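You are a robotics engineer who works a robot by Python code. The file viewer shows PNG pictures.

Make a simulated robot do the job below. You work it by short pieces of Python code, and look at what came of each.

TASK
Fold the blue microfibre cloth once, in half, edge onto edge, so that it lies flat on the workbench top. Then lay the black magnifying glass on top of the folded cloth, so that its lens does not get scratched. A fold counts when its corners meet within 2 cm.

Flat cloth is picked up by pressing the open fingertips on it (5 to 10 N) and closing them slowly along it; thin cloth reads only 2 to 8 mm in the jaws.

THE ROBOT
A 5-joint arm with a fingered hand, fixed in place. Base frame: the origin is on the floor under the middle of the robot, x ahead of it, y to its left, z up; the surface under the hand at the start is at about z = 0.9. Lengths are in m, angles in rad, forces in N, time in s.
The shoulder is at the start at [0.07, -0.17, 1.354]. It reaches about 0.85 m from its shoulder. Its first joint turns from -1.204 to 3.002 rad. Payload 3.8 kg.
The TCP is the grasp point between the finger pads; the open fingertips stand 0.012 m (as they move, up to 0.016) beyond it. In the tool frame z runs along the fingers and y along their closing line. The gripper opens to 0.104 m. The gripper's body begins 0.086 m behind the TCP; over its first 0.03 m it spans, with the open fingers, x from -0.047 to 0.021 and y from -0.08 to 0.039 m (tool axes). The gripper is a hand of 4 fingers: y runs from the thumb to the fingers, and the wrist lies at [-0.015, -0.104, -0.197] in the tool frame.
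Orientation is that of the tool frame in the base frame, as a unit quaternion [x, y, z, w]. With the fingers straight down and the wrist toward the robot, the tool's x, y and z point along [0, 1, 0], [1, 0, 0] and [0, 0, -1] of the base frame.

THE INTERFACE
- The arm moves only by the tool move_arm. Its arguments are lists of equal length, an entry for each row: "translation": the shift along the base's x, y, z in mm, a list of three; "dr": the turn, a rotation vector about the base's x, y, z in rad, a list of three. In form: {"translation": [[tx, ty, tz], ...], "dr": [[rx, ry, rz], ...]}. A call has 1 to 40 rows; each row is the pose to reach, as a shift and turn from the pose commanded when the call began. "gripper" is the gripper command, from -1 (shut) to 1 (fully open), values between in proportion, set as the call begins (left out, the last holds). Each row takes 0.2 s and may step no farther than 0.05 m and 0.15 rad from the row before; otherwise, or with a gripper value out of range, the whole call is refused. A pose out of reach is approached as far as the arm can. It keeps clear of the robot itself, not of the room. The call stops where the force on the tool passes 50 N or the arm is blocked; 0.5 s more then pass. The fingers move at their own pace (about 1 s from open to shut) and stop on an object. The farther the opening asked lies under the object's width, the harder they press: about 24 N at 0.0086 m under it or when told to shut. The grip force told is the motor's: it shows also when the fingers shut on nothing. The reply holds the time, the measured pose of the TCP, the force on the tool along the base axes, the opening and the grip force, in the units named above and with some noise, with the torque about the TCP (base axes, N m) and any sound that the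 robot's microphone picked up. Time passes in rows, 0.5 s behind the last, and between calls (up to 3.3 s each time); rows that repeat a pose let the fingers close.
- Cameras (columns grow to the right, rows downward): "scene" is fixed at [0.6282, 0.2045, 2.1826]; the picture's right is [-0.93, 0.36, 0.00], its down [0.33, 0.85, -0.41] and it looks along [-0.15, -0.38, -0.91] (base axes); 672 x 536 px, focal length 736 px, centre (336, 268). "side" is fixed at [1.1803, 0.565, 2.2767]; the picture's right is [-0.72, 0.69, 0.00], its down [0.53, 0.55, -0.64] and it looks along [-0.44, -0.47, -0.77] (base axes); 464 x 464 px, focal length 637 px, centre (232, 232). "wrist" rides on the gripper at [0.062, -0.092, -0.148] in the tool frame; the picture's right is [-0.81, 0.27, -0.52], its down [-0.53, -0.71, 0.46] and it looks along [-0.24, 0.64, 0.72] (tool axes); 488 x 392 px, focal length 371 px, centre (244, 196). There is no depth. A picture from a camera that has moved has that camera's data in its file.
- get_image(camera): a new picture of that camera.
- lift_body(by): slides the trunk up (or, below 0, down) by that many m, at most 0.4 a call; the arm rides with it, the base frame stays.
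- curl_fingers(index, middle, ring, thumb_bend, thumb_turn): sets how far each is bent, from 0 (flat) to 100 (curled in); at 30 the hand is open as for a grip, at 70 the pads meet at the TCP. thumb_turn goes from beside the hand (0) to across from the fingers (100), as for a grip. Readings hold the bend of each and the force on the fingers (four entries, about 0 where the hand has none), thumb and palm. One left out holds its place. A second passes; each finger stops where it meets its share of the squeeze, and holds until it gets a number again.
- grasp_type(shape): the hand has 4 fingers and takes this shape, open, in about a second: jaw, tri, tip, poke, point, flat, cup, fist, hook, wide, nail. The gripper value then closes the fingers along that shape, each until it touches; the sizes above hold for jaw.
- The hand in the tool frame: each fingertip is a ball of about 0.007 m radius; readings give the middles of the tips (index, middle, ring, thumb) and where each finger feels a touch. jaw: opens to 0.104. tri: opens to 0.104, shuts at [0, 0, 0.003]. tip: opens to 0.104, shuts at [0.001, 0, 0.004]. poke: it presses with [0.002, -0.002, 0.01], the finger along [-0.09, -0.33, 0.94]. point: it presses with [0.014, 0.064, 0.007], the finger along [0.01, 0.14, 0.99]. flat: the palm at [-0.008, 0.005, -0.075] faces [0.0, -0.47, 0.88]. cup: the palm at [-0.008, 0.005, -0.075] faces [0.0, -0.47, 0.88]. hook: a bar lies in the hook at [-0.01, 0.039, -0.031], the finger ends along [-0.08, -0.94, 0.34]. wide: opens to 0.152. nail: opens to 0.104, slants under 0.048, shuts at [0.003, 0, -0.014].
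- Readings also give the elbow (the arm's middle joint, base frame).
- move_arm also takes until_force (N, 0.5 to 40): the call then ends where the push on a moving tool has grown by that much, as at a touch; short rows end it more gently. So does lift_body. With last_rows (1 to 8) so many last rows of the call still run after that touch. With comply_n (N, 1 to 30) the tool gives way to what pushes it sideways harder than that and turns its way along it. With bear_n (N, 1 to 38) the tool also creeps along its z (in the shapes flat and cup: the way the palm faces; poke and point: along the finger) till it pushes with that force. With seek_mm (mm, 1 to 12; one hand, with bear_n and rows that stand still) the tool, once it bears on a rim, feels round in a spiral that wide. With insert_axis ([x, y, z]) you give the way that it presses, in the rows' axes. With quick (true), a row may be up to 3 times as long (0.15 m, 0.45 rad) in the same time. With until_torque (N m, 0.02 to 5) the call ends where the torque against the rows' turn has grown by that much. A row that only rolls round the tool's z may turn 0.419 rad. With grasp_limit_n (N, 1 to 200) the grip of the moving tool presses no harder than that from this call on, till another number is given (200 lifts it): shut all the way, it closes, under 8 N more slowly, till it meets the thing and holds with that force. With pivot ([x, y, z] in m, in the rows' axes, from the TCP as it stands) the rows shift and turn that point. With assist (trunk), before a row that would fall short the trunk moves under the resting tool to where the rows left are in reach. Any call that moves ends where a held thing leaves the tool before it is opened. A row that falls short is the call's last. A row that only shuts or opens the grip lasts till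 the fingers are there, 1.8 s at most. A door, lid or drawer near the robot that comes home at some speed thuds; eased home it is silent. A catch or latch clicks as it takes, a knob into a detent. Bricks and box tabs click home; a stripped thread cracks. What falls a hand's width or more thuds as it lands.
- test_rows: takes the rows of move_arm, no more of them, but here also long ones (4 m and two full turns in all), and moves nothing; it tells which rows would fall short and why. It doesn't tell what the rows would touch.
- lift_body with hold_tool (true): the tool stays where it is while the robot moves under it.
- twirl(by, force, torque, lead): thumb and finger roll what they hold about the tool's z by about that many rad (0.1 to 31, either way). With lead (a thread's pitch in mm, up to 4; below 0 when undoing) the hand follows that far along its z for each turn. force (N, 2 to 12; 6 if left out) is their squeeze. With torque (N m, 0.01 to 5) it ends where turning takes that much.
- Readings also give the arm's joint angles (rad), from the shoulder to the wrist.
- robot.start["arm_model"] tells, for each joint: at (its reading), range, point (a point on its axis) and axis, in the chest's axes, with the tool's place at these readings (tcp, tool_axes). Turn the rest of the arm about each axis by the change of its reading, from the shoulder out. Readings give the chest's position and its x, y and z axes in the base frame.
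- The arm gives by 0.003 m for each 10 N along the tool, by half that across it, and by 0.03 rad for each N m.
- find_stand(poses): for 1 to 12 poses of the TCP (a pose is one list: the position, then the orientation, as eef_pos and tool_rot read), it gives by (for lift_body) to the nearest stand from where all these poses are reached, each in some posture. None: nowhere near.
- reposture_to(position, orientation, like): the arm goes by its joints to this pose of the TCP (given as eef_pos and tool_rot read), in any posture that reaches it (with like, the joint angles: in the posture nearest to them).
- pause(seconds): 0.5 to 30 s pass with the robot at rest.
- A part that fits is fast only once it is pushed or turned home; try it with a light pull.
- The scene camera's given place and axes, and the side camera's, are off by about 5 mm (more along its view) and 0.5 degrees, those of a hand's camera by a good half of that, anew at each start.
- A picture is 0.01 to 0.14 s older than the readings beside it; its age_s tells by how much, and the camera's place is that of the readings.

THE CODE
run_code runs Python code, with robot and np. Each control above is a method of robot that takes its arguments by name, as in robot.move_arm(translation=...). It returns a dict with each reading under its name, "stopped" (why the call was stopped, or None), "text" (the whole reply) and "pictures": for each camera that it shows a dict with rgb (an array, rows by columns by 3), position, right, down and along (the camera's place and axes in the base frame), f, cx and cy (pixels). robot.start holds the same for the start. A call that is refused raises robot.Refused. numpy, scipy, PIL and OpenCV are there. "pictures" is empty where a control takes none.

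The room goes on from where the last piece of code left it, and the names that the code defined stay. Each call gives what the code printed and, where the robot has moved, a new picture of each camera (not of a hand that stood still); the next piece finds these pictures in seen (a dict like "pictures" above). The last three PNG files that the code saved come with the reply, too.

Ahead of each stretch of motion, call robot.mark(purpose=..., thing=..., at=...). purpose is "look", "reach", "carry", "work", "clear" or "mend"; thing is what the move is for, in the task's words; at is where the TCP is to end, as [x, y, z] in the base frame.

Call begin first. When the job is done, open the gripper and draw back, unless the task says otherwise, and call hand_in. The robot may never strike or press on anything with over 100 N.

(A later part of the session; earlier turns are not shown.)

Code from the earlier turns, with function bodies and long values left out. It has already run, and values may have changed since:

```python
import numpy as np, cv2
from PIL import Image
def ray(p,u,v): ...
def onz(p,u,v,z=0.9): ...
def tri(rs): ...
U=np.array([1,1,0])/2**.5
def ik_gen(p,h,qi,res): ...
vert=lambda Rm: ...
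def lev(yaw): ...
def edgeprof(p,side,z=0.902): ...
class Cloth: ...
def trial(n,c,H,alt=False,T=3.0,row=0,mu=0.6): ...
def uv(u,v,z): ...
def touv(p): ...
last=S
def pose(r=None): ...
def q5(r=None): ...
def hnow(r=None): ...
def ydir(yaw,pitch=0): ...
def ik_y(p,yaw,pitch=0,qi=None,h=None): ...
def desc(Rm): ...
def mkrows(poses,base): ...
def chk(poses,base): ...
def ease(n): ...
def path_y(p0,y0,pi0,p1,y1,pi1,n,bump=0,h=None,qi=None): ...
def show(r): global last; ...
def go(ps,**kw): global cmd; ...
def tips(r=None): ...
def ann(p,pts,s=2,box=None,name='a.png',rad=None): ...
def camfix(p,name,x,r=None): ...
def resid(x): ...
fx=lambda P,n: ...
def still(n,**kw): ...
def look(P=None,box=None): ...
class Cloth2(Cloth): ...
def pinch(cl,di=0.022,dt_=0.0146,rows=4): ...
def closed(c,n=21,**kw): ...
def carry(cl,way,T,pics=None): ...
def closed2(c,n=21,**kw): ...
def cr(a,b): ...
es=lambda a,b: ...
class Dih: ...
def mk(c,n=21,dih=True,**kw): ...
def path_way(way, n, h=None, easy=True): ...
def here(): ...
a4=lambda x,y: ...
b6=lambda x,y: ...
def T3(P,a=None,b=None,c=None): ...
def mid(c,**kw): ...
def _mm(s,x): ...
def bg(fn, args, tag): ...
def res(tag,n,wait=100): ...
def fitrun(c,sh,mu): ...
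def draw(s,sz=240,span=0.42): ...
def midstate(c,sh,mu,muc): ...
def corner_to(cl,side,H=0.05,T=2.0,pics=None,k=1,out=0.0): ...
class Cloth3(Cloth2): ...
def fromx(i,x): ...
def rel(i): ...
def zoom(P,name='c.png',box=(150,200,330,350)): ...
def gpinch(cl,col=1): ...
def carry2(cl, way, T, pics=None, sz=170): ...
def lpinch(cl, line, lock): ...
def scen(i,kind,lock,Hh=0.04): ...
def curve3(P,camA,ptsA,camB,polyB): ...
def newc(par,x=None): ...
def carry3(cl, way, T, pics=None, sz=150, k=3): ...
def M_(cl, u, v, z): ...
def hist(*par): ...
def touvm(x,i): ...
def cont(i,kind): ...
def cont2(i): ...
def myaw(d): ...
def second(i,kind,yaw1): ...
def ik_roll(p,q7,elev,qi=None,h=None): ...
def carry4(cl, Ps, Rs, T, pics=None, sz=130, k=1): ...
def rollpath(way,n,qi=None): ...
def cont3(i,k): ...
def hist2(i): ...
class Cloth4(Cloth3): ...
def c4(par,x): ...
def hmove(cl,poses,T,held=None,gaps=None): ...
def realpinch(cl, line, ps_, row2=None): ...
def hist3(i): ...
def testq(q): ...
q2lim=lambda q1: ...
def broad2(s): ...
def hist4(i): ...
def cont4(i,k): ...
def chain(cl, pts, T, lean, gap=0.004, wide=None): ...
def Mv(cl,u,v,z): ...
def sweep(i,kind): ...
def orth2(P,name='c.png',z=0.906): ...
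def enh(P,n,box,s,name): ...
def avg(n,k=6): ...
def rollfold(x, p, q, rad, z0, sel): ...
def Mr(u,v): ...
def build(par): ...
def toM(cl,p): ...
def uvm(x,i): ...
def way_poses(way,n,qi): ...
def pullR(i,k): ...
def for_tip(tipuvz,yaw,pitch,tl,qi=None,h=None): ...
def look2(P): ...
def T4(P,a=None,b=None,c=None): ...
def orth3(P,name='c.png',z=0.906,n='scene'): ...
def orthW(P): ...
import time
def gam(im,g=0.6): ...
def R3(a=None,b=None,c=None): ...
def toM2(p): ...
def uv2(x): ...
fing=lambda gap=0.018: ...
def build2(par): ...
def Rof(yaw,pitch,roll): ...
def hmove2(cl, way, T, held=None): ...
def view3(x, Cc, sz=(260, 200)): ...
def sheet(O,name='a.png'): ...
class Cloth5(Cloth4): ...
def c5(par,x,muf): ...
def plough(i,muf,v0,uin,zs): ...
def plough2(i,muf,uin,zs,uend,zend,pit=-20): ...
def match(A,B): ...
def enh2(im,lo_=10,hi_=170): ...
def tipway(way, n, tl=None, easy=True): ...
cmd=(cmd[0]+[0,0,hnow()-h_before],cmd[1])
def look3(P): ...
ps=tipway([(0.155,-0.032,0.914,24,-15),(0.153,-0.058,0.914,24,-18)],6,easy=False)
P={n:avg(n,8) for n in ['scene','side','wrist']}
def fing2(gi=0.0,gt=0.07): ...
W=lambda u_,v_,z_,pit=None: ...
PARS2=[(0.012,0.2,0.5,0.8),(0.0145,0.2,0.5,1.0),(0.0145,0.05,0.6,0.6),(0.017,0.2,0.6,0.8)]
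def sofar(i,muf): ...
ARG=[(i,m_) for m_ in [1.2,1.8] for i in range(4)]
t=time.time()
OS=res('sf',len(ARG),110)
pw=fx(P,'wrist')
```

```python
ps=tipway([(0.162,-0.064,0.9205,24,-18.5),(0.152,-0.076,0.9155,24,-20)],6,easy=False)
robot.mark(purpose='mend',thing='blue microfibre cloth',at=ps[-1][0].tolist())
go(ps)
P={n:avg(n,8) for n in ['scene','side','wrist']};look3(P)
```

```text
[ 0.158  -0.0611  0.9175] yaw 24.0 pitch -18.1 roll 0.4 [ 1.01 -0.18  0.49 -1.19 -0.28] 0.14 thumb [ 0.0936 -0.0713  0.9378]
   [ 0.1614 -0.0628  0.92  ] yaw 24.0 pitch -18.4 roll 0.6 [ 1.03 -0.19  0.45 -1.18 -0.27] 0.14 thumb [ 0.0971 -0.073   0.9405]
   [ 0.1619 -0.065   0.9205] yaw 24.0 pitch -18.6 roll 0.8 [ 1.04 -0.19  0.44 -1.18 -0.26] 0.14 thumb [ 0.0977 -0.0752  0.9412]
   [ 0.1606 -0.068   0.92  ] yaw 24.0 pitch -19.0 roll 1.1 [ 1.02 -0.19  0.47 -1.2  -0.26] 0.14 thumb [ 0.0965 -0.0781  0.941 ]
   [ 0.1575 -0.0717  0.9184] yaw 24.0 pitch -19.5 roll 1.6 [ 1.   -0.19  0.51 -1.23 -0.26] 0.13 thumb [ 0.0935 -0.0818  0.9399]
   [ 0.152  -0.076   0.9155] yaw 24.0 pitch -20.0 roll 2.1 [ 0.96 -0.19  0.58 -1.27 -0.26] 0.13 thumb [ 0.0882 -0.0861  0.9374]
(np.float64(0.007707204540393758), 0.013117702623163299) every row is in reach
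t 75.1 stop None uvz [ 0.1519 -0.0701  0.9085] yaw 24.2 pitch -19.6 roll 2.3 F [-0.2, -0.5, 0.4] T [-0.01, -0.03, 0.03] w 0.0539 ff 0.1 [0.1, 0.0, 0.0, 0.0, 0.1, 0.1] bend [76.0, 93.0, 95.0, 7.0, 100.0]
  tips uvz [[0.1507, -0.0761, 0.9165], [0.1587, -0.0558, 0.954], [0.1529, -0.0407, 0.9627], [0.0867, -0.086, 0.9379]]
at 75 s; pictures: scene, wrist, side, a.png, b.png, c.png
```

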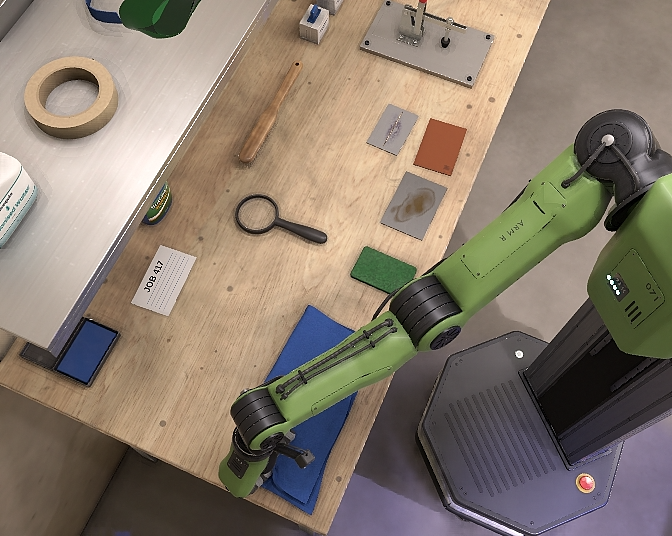

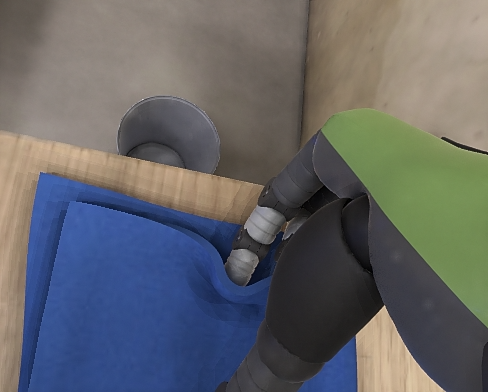

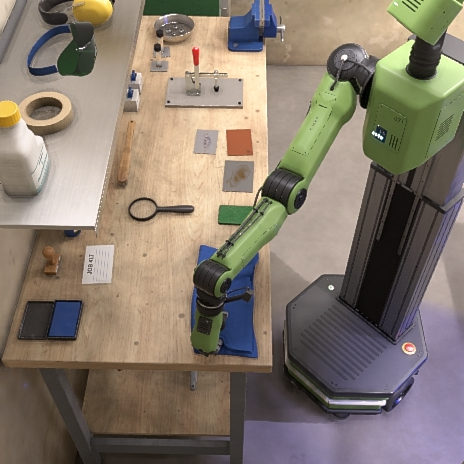

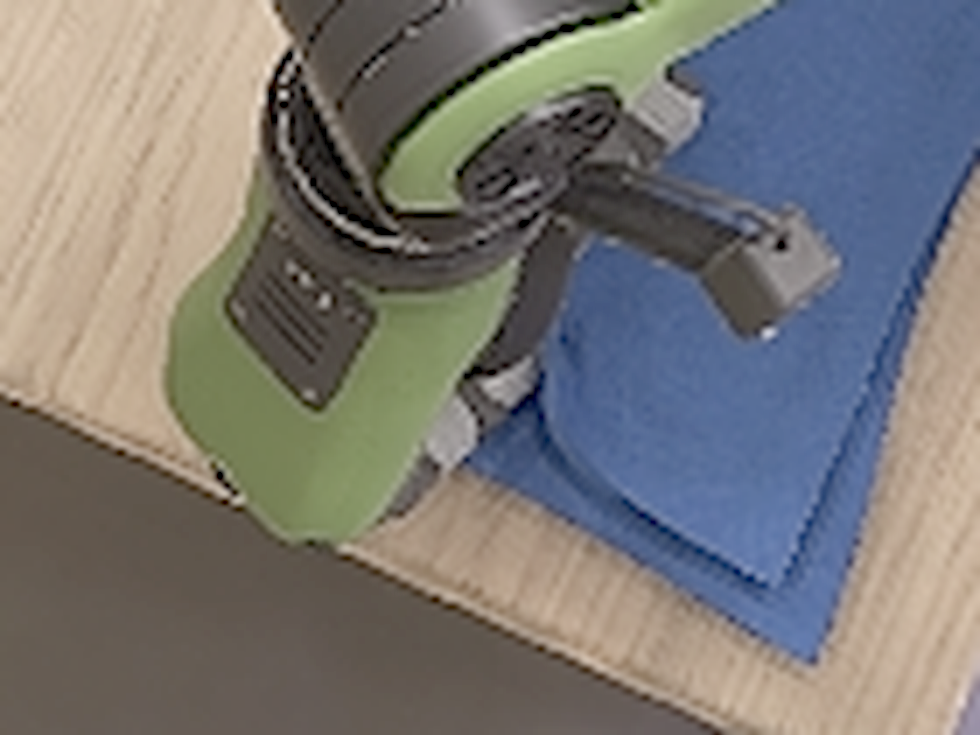

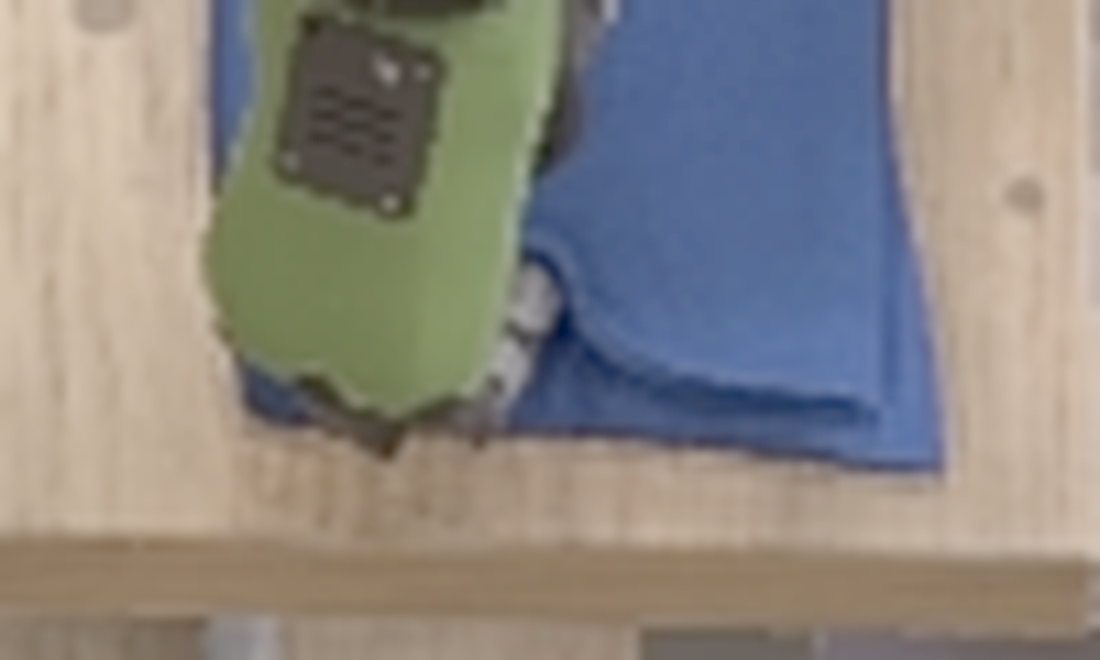

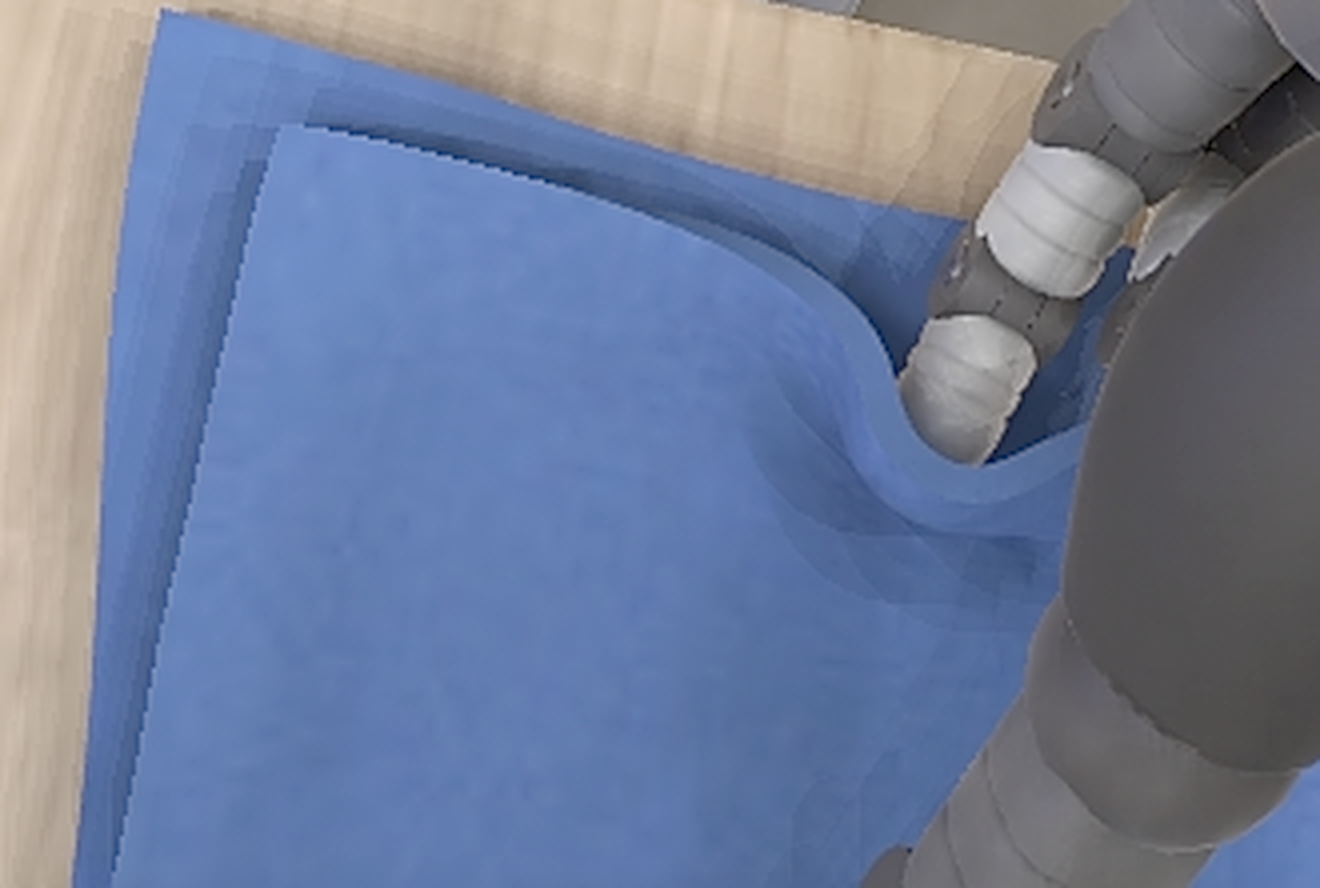

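```python
ps=tipway([(0.153,-0.084,0.9137,19,-20.5),(0.155,-0.105,0.9137,12,-22)],6,easy=False)
robot.mark(purpose='mend',thing='blue microfibre cloth',at=ps[-1][0].tolist())
go(ps)
P={n:avg(n,8) for n in ['scene','side','wrist']};look3(P)
```

```text
[ 0.1522 -0.0806  0.9144] yaw 20.9 pitch -20.3 roll 3.5 [ 0.95 -0.19  0.59 -1.27 -0.19] 0.13 thumb [ 0.089  -0.0941  0.9364]
   [ 0.1532 -0.0852  0.9137] yaw 18.4 pitch -20.6 roll 4.7 [ 0.94 -0.2   0.61 -1.28 -0.14] 0.13 thumb [ 0.0907 -0.1015  0.9357]
   [ 0.1539 -0.09    0.9136] yaw 16.4 pitch -20.9 roll 5.8 [ 0.92 -0.2   0.64 -1.3  -0.09] 0.13 thumb [ 0.092  -0.1085  0.9357]
   [ 0.1544 -0.0949  0.9136] yaw 14.5 pitch -21.2 roll 6.8 [ 0.91 -0.2   0.67 -1.32 -0.05] 0.12 thumb [ 0.0932 -0.1154  0.9359]
   [ 0.1548 -0.0999  0.9136] yaw 13.0 pitch -21.6 roll 7.7 [ 0.89 -0.21  0.69 -1.33 -0.02] 0.12 thumb [ 0.0943 -0.122   0.9361]
   [ 0.155  -0.105   0.9137] yaw 12.0 pitch -22.0 roll 8.5 [ 0.88 -0.21  0.72 -1.35  0.01] 0.11 thumb [ 0.095  -0.1282  0.9364]
(np.float64(0.005268599061577859), 0.0666382799548982) every row is in reach
t 76.7 stop None uvz [ 0.1559 -0.0998  0.9042] yaw 11.9 pitch -21.7 roll 8.7 F [0.1, 0.2, 0.4] T [0.02, 0.02, 0.02] w 0.0539 ff 0.1 [0.1, 0.0, 0.0, 0.0, 0.0, 0.0] bend [76.0, 93.0, 95.0, 7.0, 100.0]
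  tips uvz [[0.156, -0.105, 0.9128], [0.1576, -0.0794, 0.9478], [0.1481, -0.0654, 0.9548], [0.0959, -0.1283, 0.9351]]
at 77 s; pictures: scene, wrist, side, a.png, b.png, c.png
```

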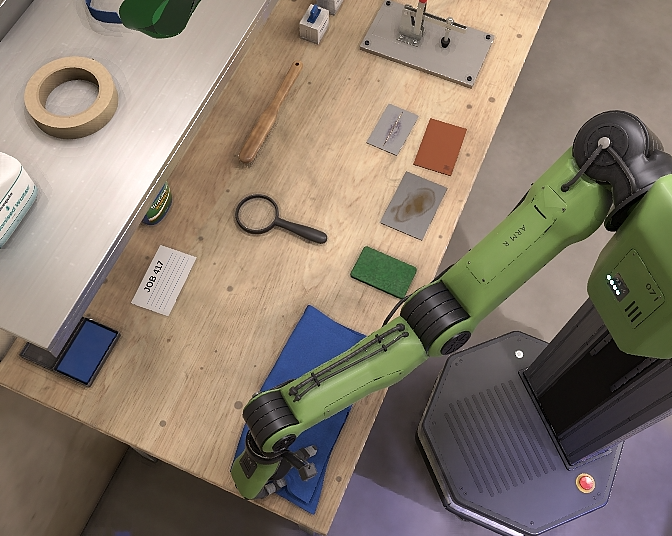

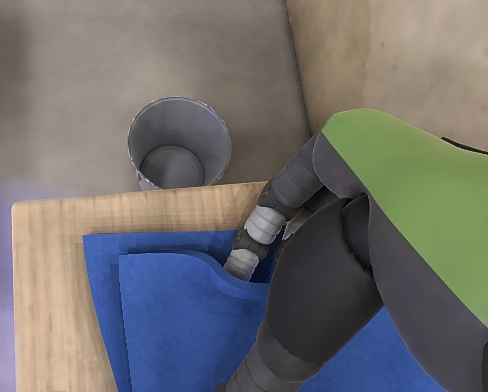

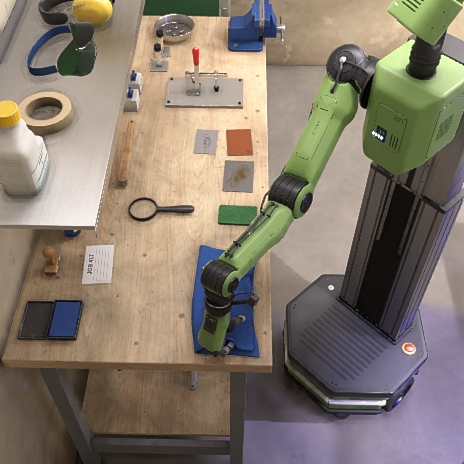

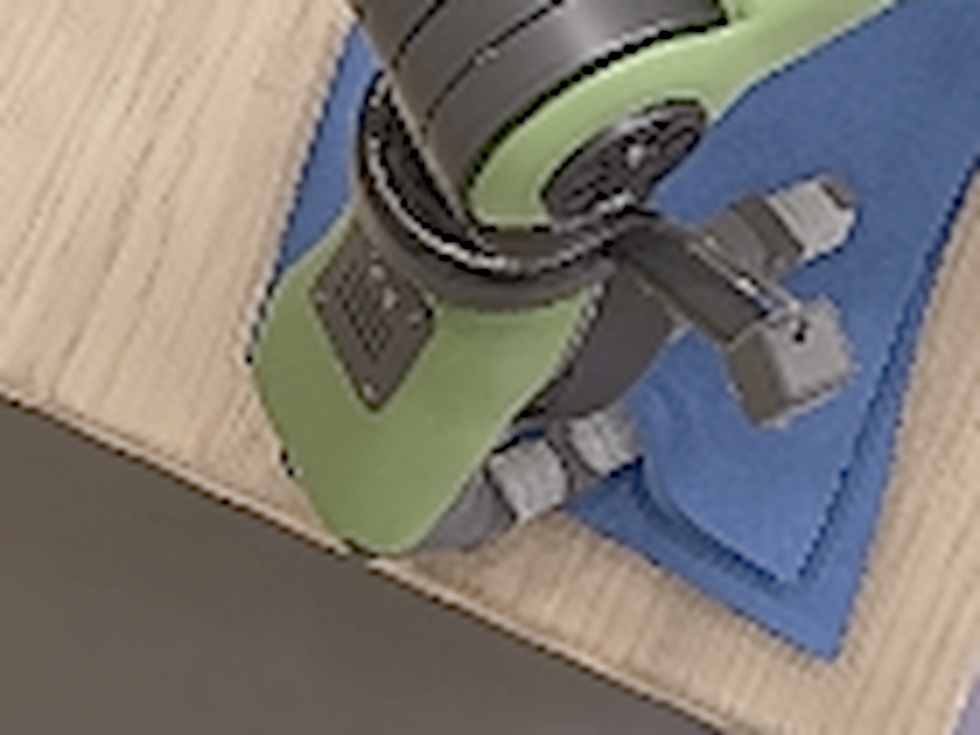

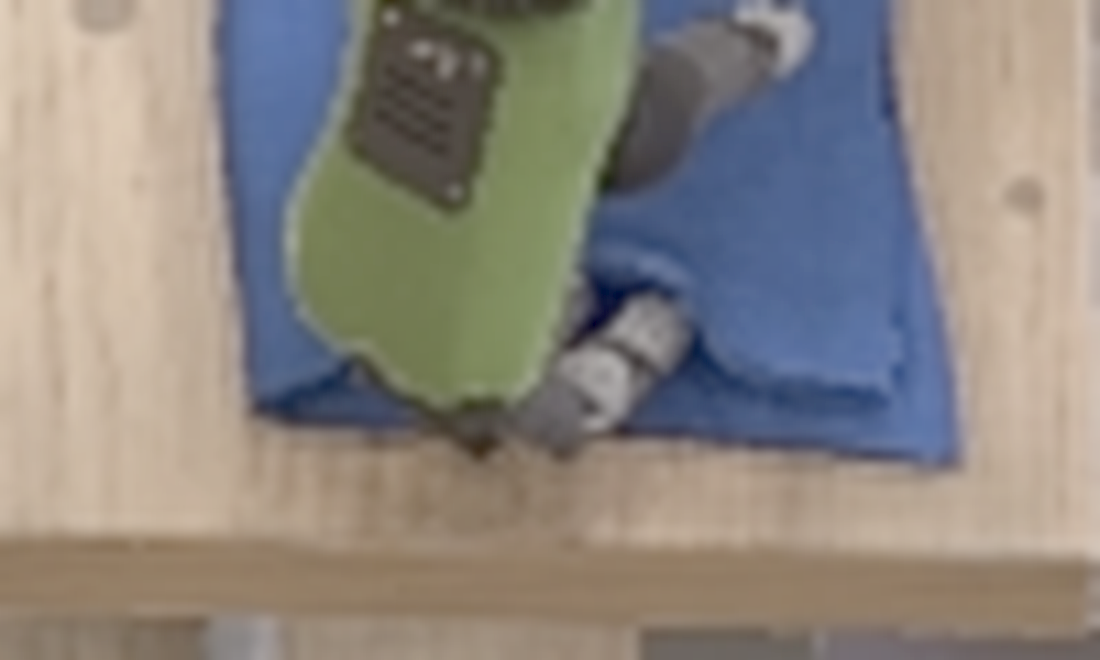

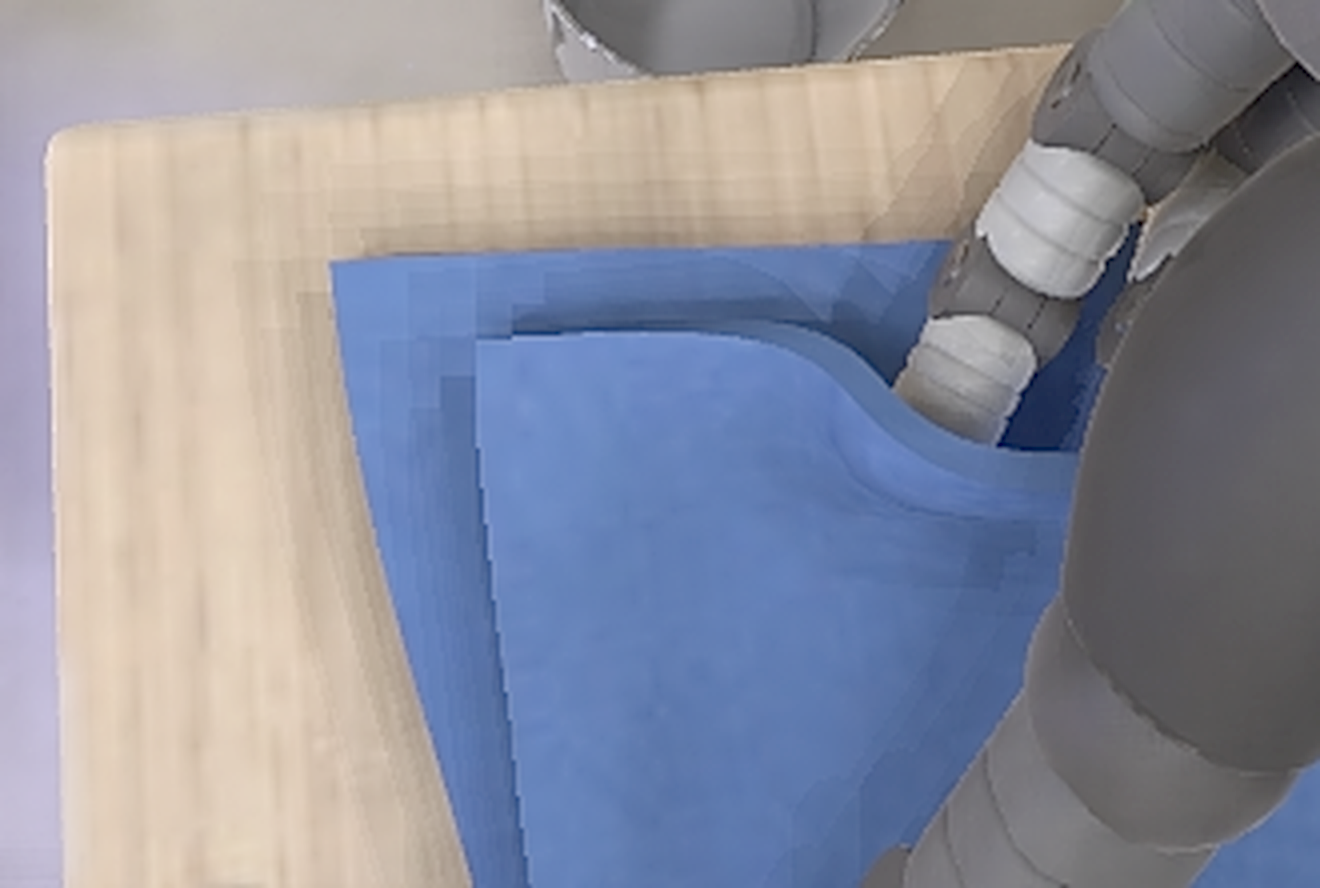

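```python
def S3(a=None,b=None,c=None,P_=None):
    P_=P_ or P;rs=[]
    if a: rs.append(ray(fx(P_,'scene'),195+a[0]/7,420+a[1]/7))
    if b: rs.append(ray(fx(P_,'side'),172+b[0]/11,315+b[1]/11))
    if c: rs.append(ray(fx(P_,'wrist'),c[0]/4,170+c[1]/4))
    X,e=tri(rs); return touv(X),e
print('L',S3((836,661),(961,468),(331,262)));print('F',S3((795,580),(888,397),(477,340)))
print('fold end',touv(onz(fx(P,'side'),172+250/11,315+408/11,0.908)))
for b in [(600,250),(640,252),(670,270),(695,300),(715,345),(750,375)]:
    A=np.array([(760,335),(820,355),(870,400),(920,440),(970,462),(1020,472),(1075,475)],float);ts=np.linspace(0,6,150);Ai=np.c_[np.interp(ts,range(7),A[:,0]),np.interp(ts,range(7),A[:,1])]
    c=[S3(None,b,tuple(a)) for a in Ai];k=np.argmin([max(e) for _,e in c]);print(b,Ai[k].round(),c[k])
print('ball',S3(None,None,(950,410)) if 0 else touv(tips()[0]))
```

```text
L (array([ 0.1829, -0.172 ,  0.8995]), [0.0012, 0.0002, 0.0013])
F (array([ 0.171, -0.156,  0.909]), [0.0014, 0.0001, 0.0013])
fold end [ 0.1763 -0.0163  0.908 ]
(600, 250) [1075.  475.] (array([ 0.1474, -0.0931,  0.9279]), [0.0011, 0.0011])
(640, 252) [1022.  472.] (array([ 0.1493, -0.1011,  0.9318]), [0.0001, 0.0001])
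(670, 270) [951. 454.] (array([ 0.1522, -0.1077,  0.9293]), [0.0001, 0.0001])
(695, 300) [887. 413.] (array([ 0.1573, -0.1133,  0.9255]), [0.0, 0.0])
(715, 345) [826. 361.] (array([ 0.164 , -0.1178,  0.9179]), [0.0, 0.0])
(750, 375) [760. 335.] (array([ 0.1683, -0.1249,  0.9129]), [0.0007, 0.0007])
ball [ 0.156  -0.105   0.9128]
at 77 s; pictures: none, as the robot has not moved
```

```python
ps=tipway([(0.1545,-0.116,0.9137,12,-22.5),(0.1545,-0.128,0.9137,12,-23)],5,easy=False)
robot.mark(purpose='mend',thing='blue microfibre cloth',at=ps[-1][0].tolist())
go(ps)
P={n:avg(n,8) for n in ['scene','side','wrist']};look3(P)
```

```text
[ 0.1552 -0.1095  0.9133] yaw 12.0 pitch -22.2 roll 8.9 [ 0.86 -0.22  0.75 -1.37  0.02] 0.10 thumb [ 0.0952 -0.1327  0.9362]
   [ 0.1546 -0.1141  0.9136] yaw 12.0 pitch -22.4 roll 9.3 [ 0.85 -0.22  0.78 -1.38  0.02] 0.09 thumb [ 0.0946 -0.1372  0.9367]
   [ 0.1545 -0.1187  0.9137] yaw 12.0 pitch -22.6 roll 9.8 [ 0.84 -0.23  0.79 -1.39  0.03] 0.08 thumb [ 0.0946 -0.1419  0.9369]
   [ 0.1545 -0.1234  0.9137] yaw 12.0 pitch -22.8 roll 10.2 [ 0.83 -0.23  0.81 -1.41  0.03] 0.08 thumb [ 0.0947 -0.1465  0.937 ]
   [ 0.1545 -0.128   0.9137] yaw 12.0 pitch -23.0 roll 10.6 [ 0.82 -0.24  0.83 -1.42  0.04] 0.07 thumb [ 0.0947 -0.1511  0.9371]
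(np.float64(0.004750949006111869), 0.008195107319926056) every row is in reach
t 78.0 stop None uvz [ 0.1539 -0.1228  0.9035] yaw 11.7 pitch -22.8 roll 10.8 F [-0.3, 0.4, 0.2] T [0.0, 0.01, 0.0] w 0.0539 ff 0.0 [0.0, 0.0, 0.0, 0.0, 0.0, 0.0] bend [76.0, 93.0, 95.0, 7.0, 100.0]
  tips uvz [[0.154, -0.1276, 0.9123], [0.155, -0.1007, 0.9463], [0.1452, -0.0866, 0.9527], [0.0943, -0.1511, 0.9354]]
at 78 s; pictures: scene, wrist, side, a.png, b.png, c.png
```

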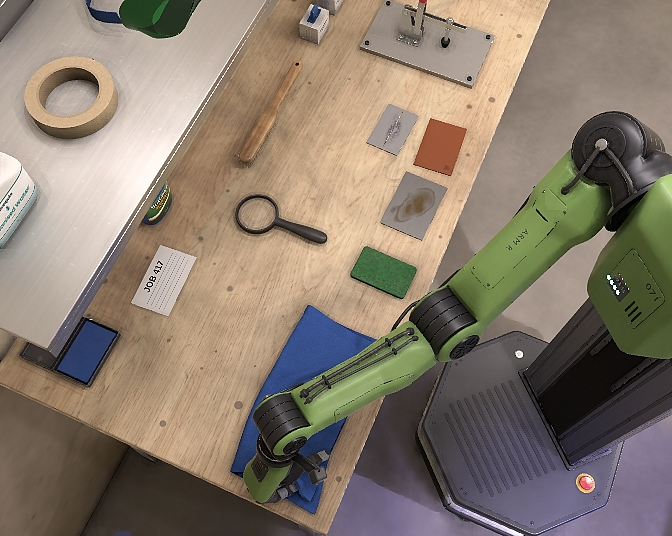

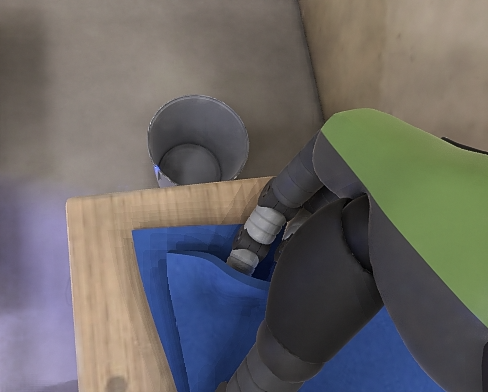

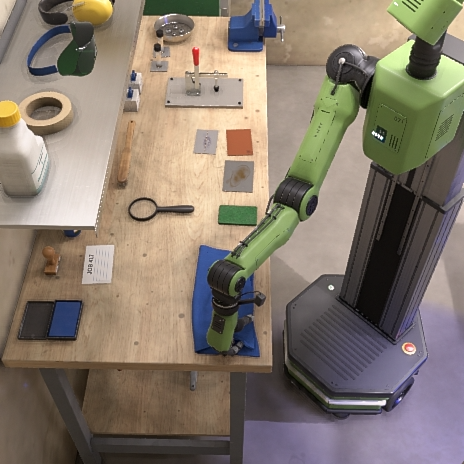

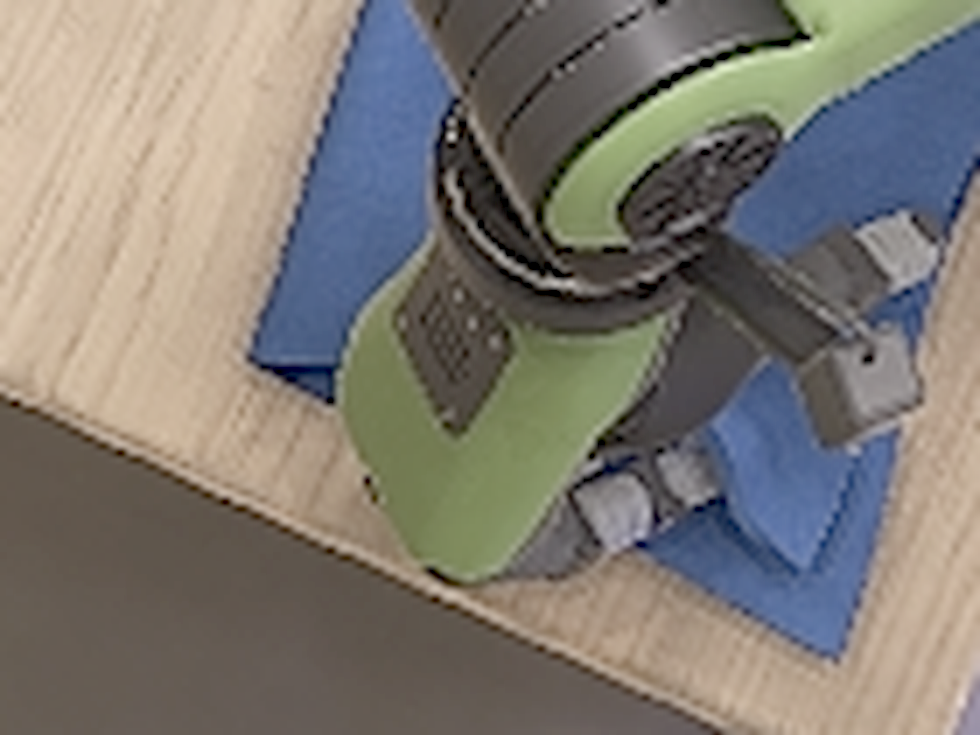

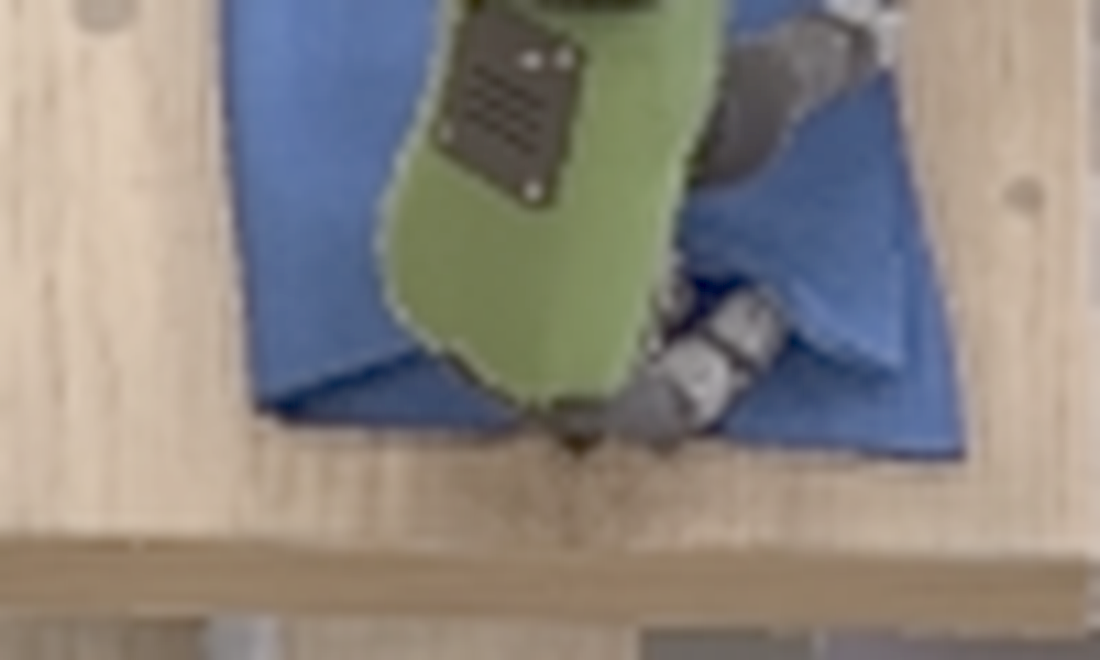

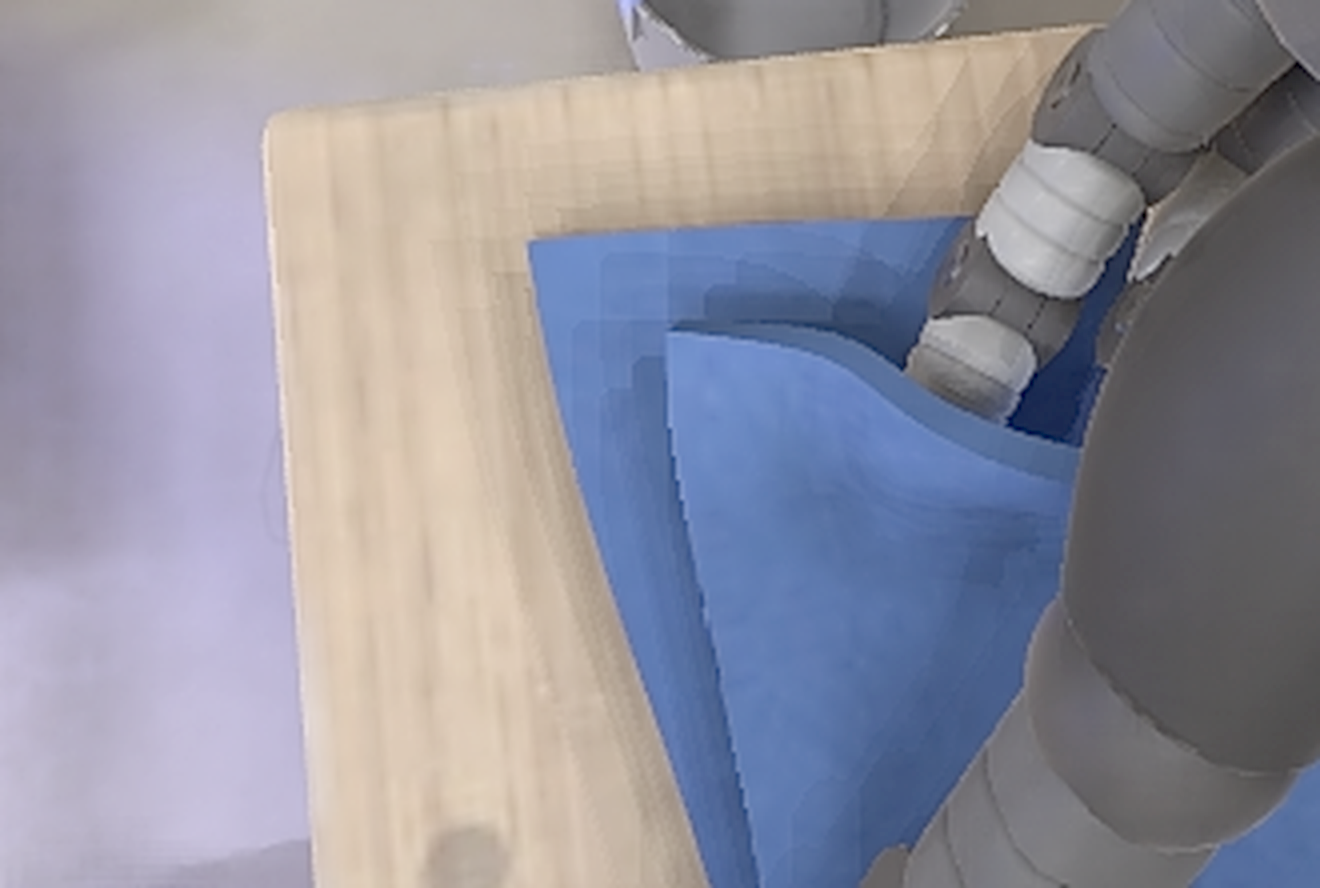

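```python
ps=tipway([(0.152,-0.129,0.9205,12,-24.5)],2)
p_,R_=ps[-1];off=cmd[0]-pose()[0]
for t_ in [(-0.006,-0.053,0.001),(-0.002,-0.035,0.003),(0,-0.025,0.003),(0,-0.0196,0.003)]: print(touv(p_-off+R_@np.array(t_)))
robot.mark(purpose='mend',thing='blue microfibre cloth',at=ps[-1][0].tolist())
go(ps,grasp_limit_n=8)
show(robot.curl_fingers(thumb_bend=66));print(last['fingertips'])
P={n:avg(n,8) for n in ['scene','side','wrist']};look3(P)
```

```text
[ 0.153  -0.1283  0.9164] yaw 12.0 pitch -23.8 roll 10.6 [ 0.82 -0.24  0.83 -1.44  0.04] 0.07 thumb [ 0.0935 -0.1513  0.9406]
   [ 0.152  -0.129   0.9205] yaw 12.0 pitch -24.5 roll 10.7 [ 0.83 -0.24  0.83 -1.46  0.05] 0.07 thumb [ 0.0927 -0.1518  0.9455]
(np.float64(0.0043071789627985675), 0.013103480966871216) every row is in reach
[ 0.1073 -0.1463  0.9317]
[ 0.123  -0.1412  0.9232]
[ 0.1318 -0.1378  0.9194]
[ 0.1359 -0.1352  0.9171]
t 78.8 stop None uvz [ 0.1536 -0.124   0.911 ] yaw 11.8 pitch -24.5 roll 10.9 F [0.7, 0.6, -0.3] T [0.0, -0.03, 0.0] w 0.0539 ff 0.2 [0.1, 0.0, 0.0, 0.0, 0.1, 0.0] bend [76.0, 93.0, 95.0, 7.0, 100.0]
  tips uvz [[0.154, -0.1287, 0.9198], [0.1558, -0.1012, 0.9534], [0.1461, -0.087, 0.9597], [0.0948, -0.1517, 0.9448]]
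t 80.1 stop None uvz [ 0.1536 -0.124   0.9112] yaw 11.8 pitch -24.5 roll 10.9 F [-0.4, 0.0, 0.4] T [0.02, 0.04, 0.01] w 0.0211 ff 0.1 [0.0, 0.0, 0.1, 0.0, 0.0, 0.0] bend [76.0, 93.0, 95.0, 36.0, 100.0]
  tips uvz [[0.154, -0.1287, 0.92], [0.1558, -0.1012, 0.9536], [0.1461, -0.087, 0.9599], [0.1198, -0.1423, 0.9222]]
[[0.0054, -0.0057, -0.0062], [-0.0091, -0.0045, -0.0471], [-0.0249, -0.0074, -0.0559], [-0.0042, -0.0394, 0.0051]]
at 80 s; pictures: scene, wrist, side, a.png, b.png, c.png
```

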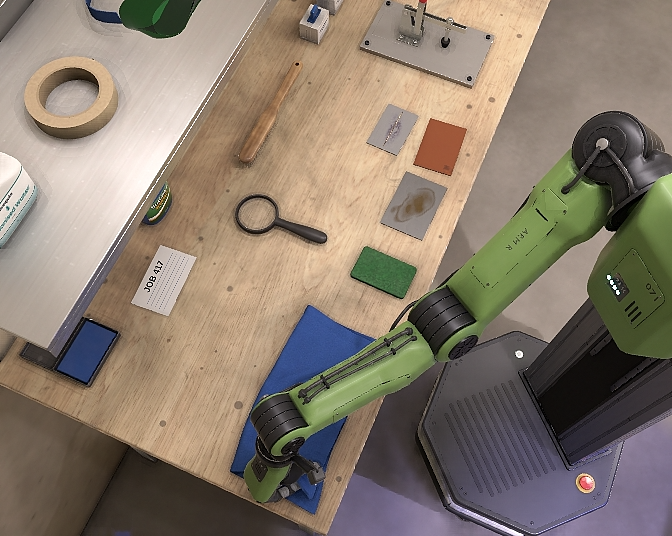

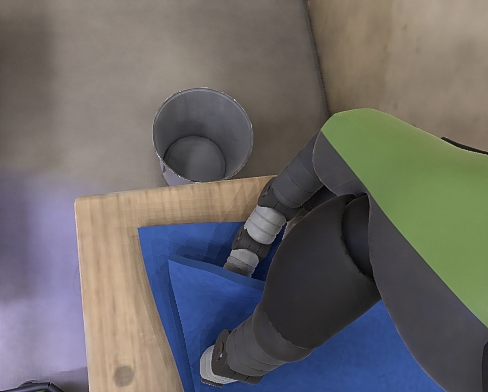

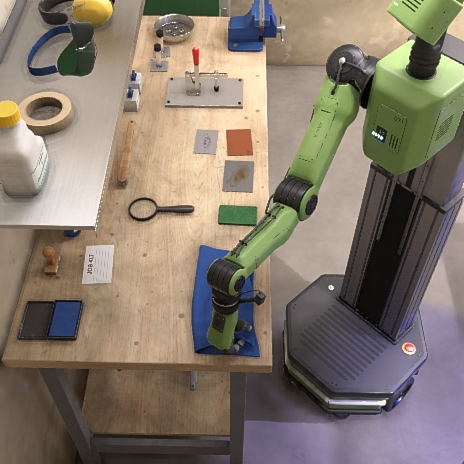

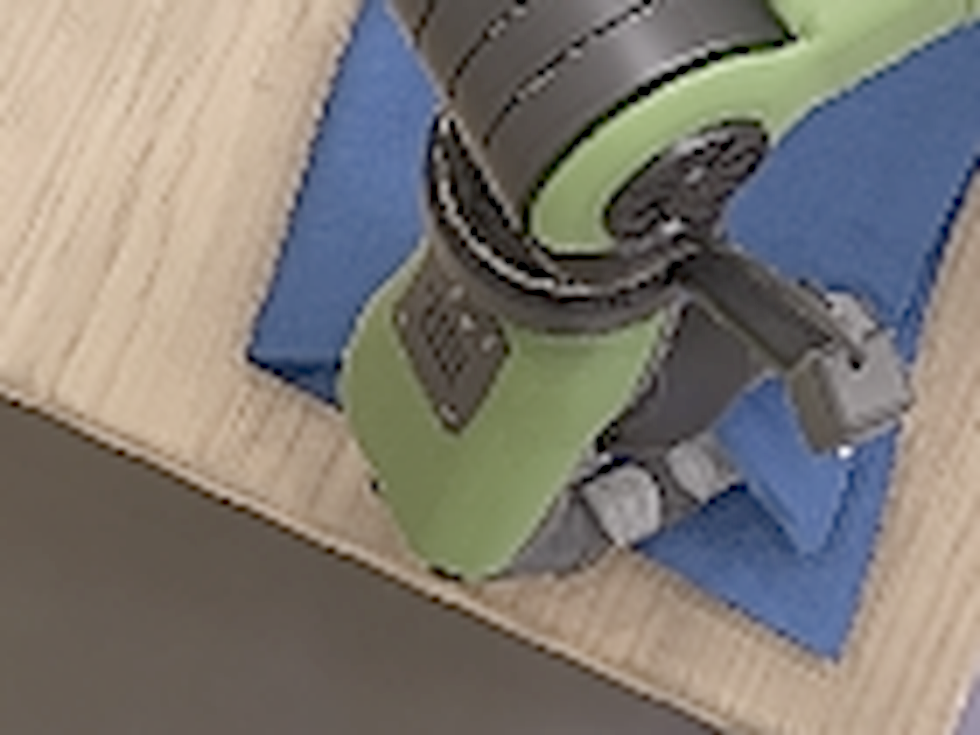

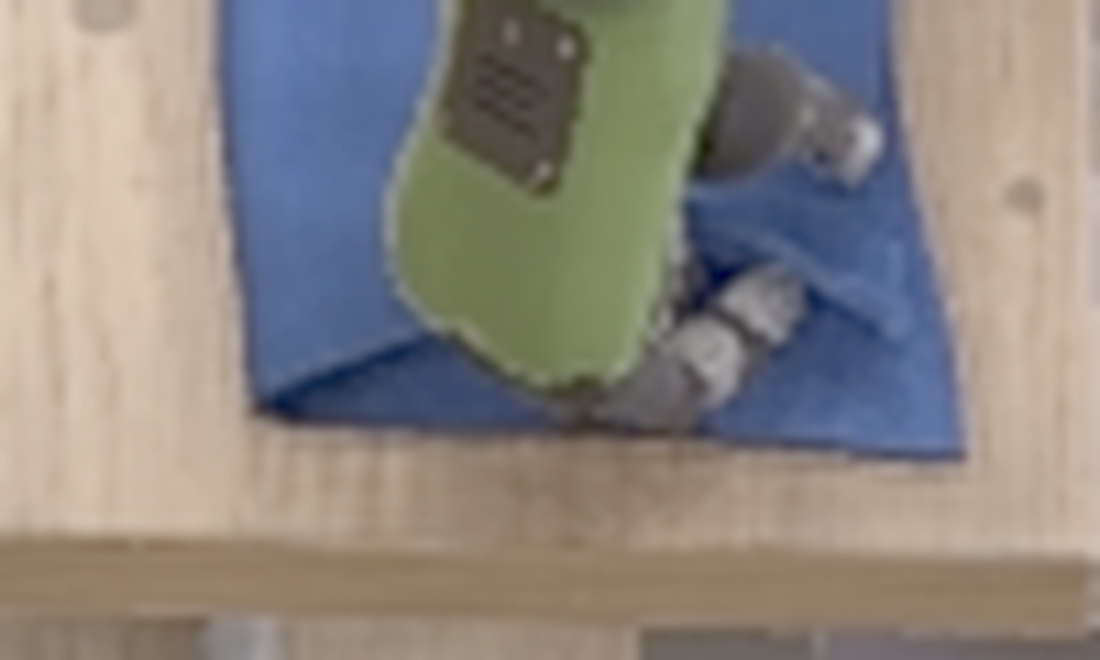

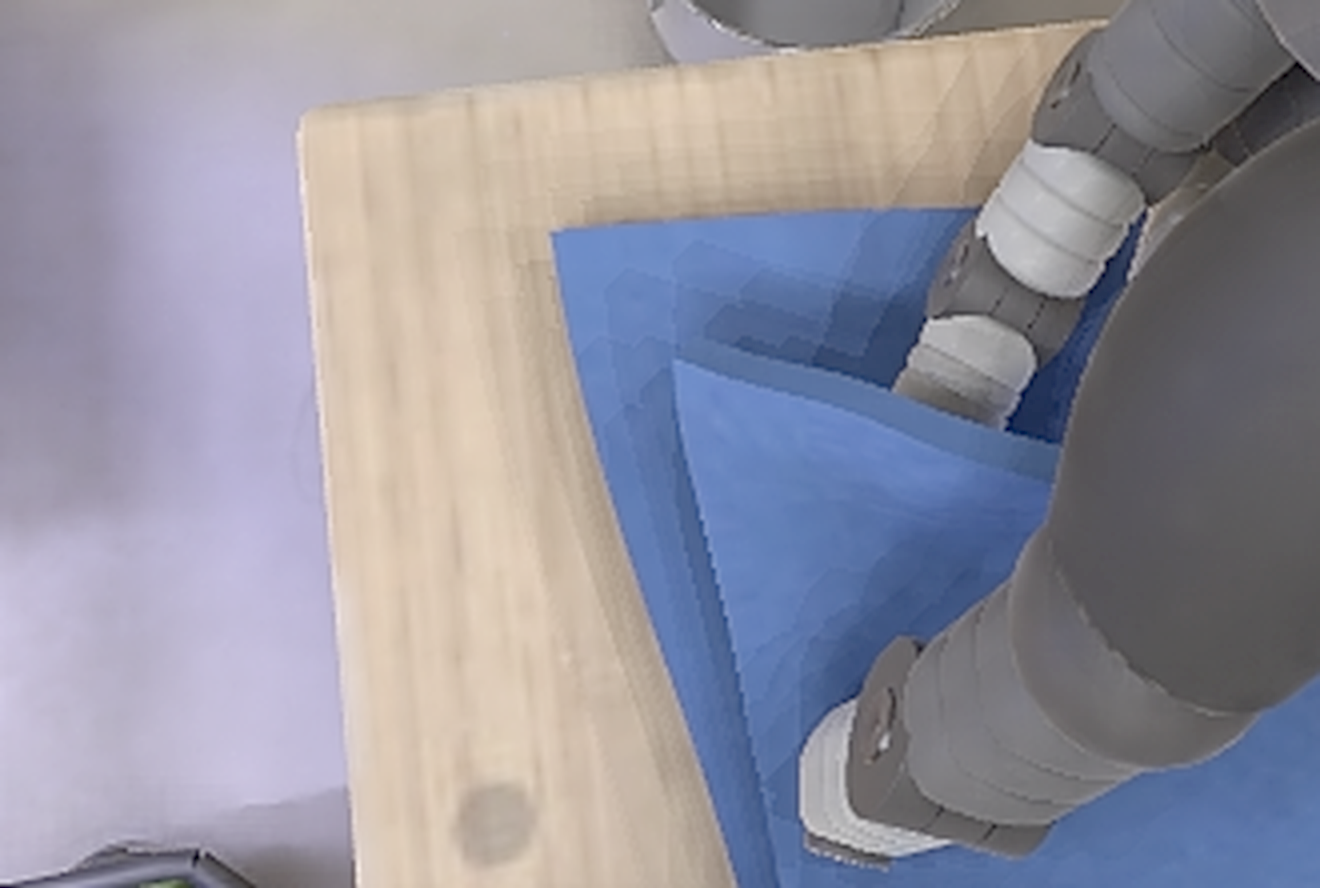

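```python
p_,R_=cmd
ps=[(p_+np.array([0,0,0.0022])*min(1,(k+1)/2)-U*0.001*min(1,(k+1)/2),R_) for k in range(5)]
go(ps);print(last['fingertips'],np.linalg.norm(tips()[0]-tips()[3]));print([l for l in last['text'].split('\n') if 'touch' in l])
P={n:avg(n,8) for n in ['scene','side','wrist']};look3(P)
```

```text
t 81.2 stop None uvz [ 0.1519 -0.1242  0.915 ] yaw 11.8 pitch -24.5 roll 10.9 F [0.6, 0.1, 0.8] T [0.02, -0.01, -0.01] w 0.0026 ff 0.0 [0.0, 0.0, 0.0, 0.0, 0.1, 0.0] bend [76.0, 93.0, 95.0, 67.0, 100.0]
  tips uvz [[0.1526, -0.1289, 0.9223], [0.1541, -0.1014, 0.9574], [0.1444, -0.0872, 0.9637], [0.1354, -0.1347, 0.9195]]
[[0.0054, -0.0049, -0.0049], [-0.0091, -0.0045, -0.0471], [-0.0249, -0.0074, -0.0559], [-0.001, -0.0197, 0.0039]] 0.018369540005128047
[]
at 82 s; pictures: scene, wrist, side, a.png, b.png, c.png
```

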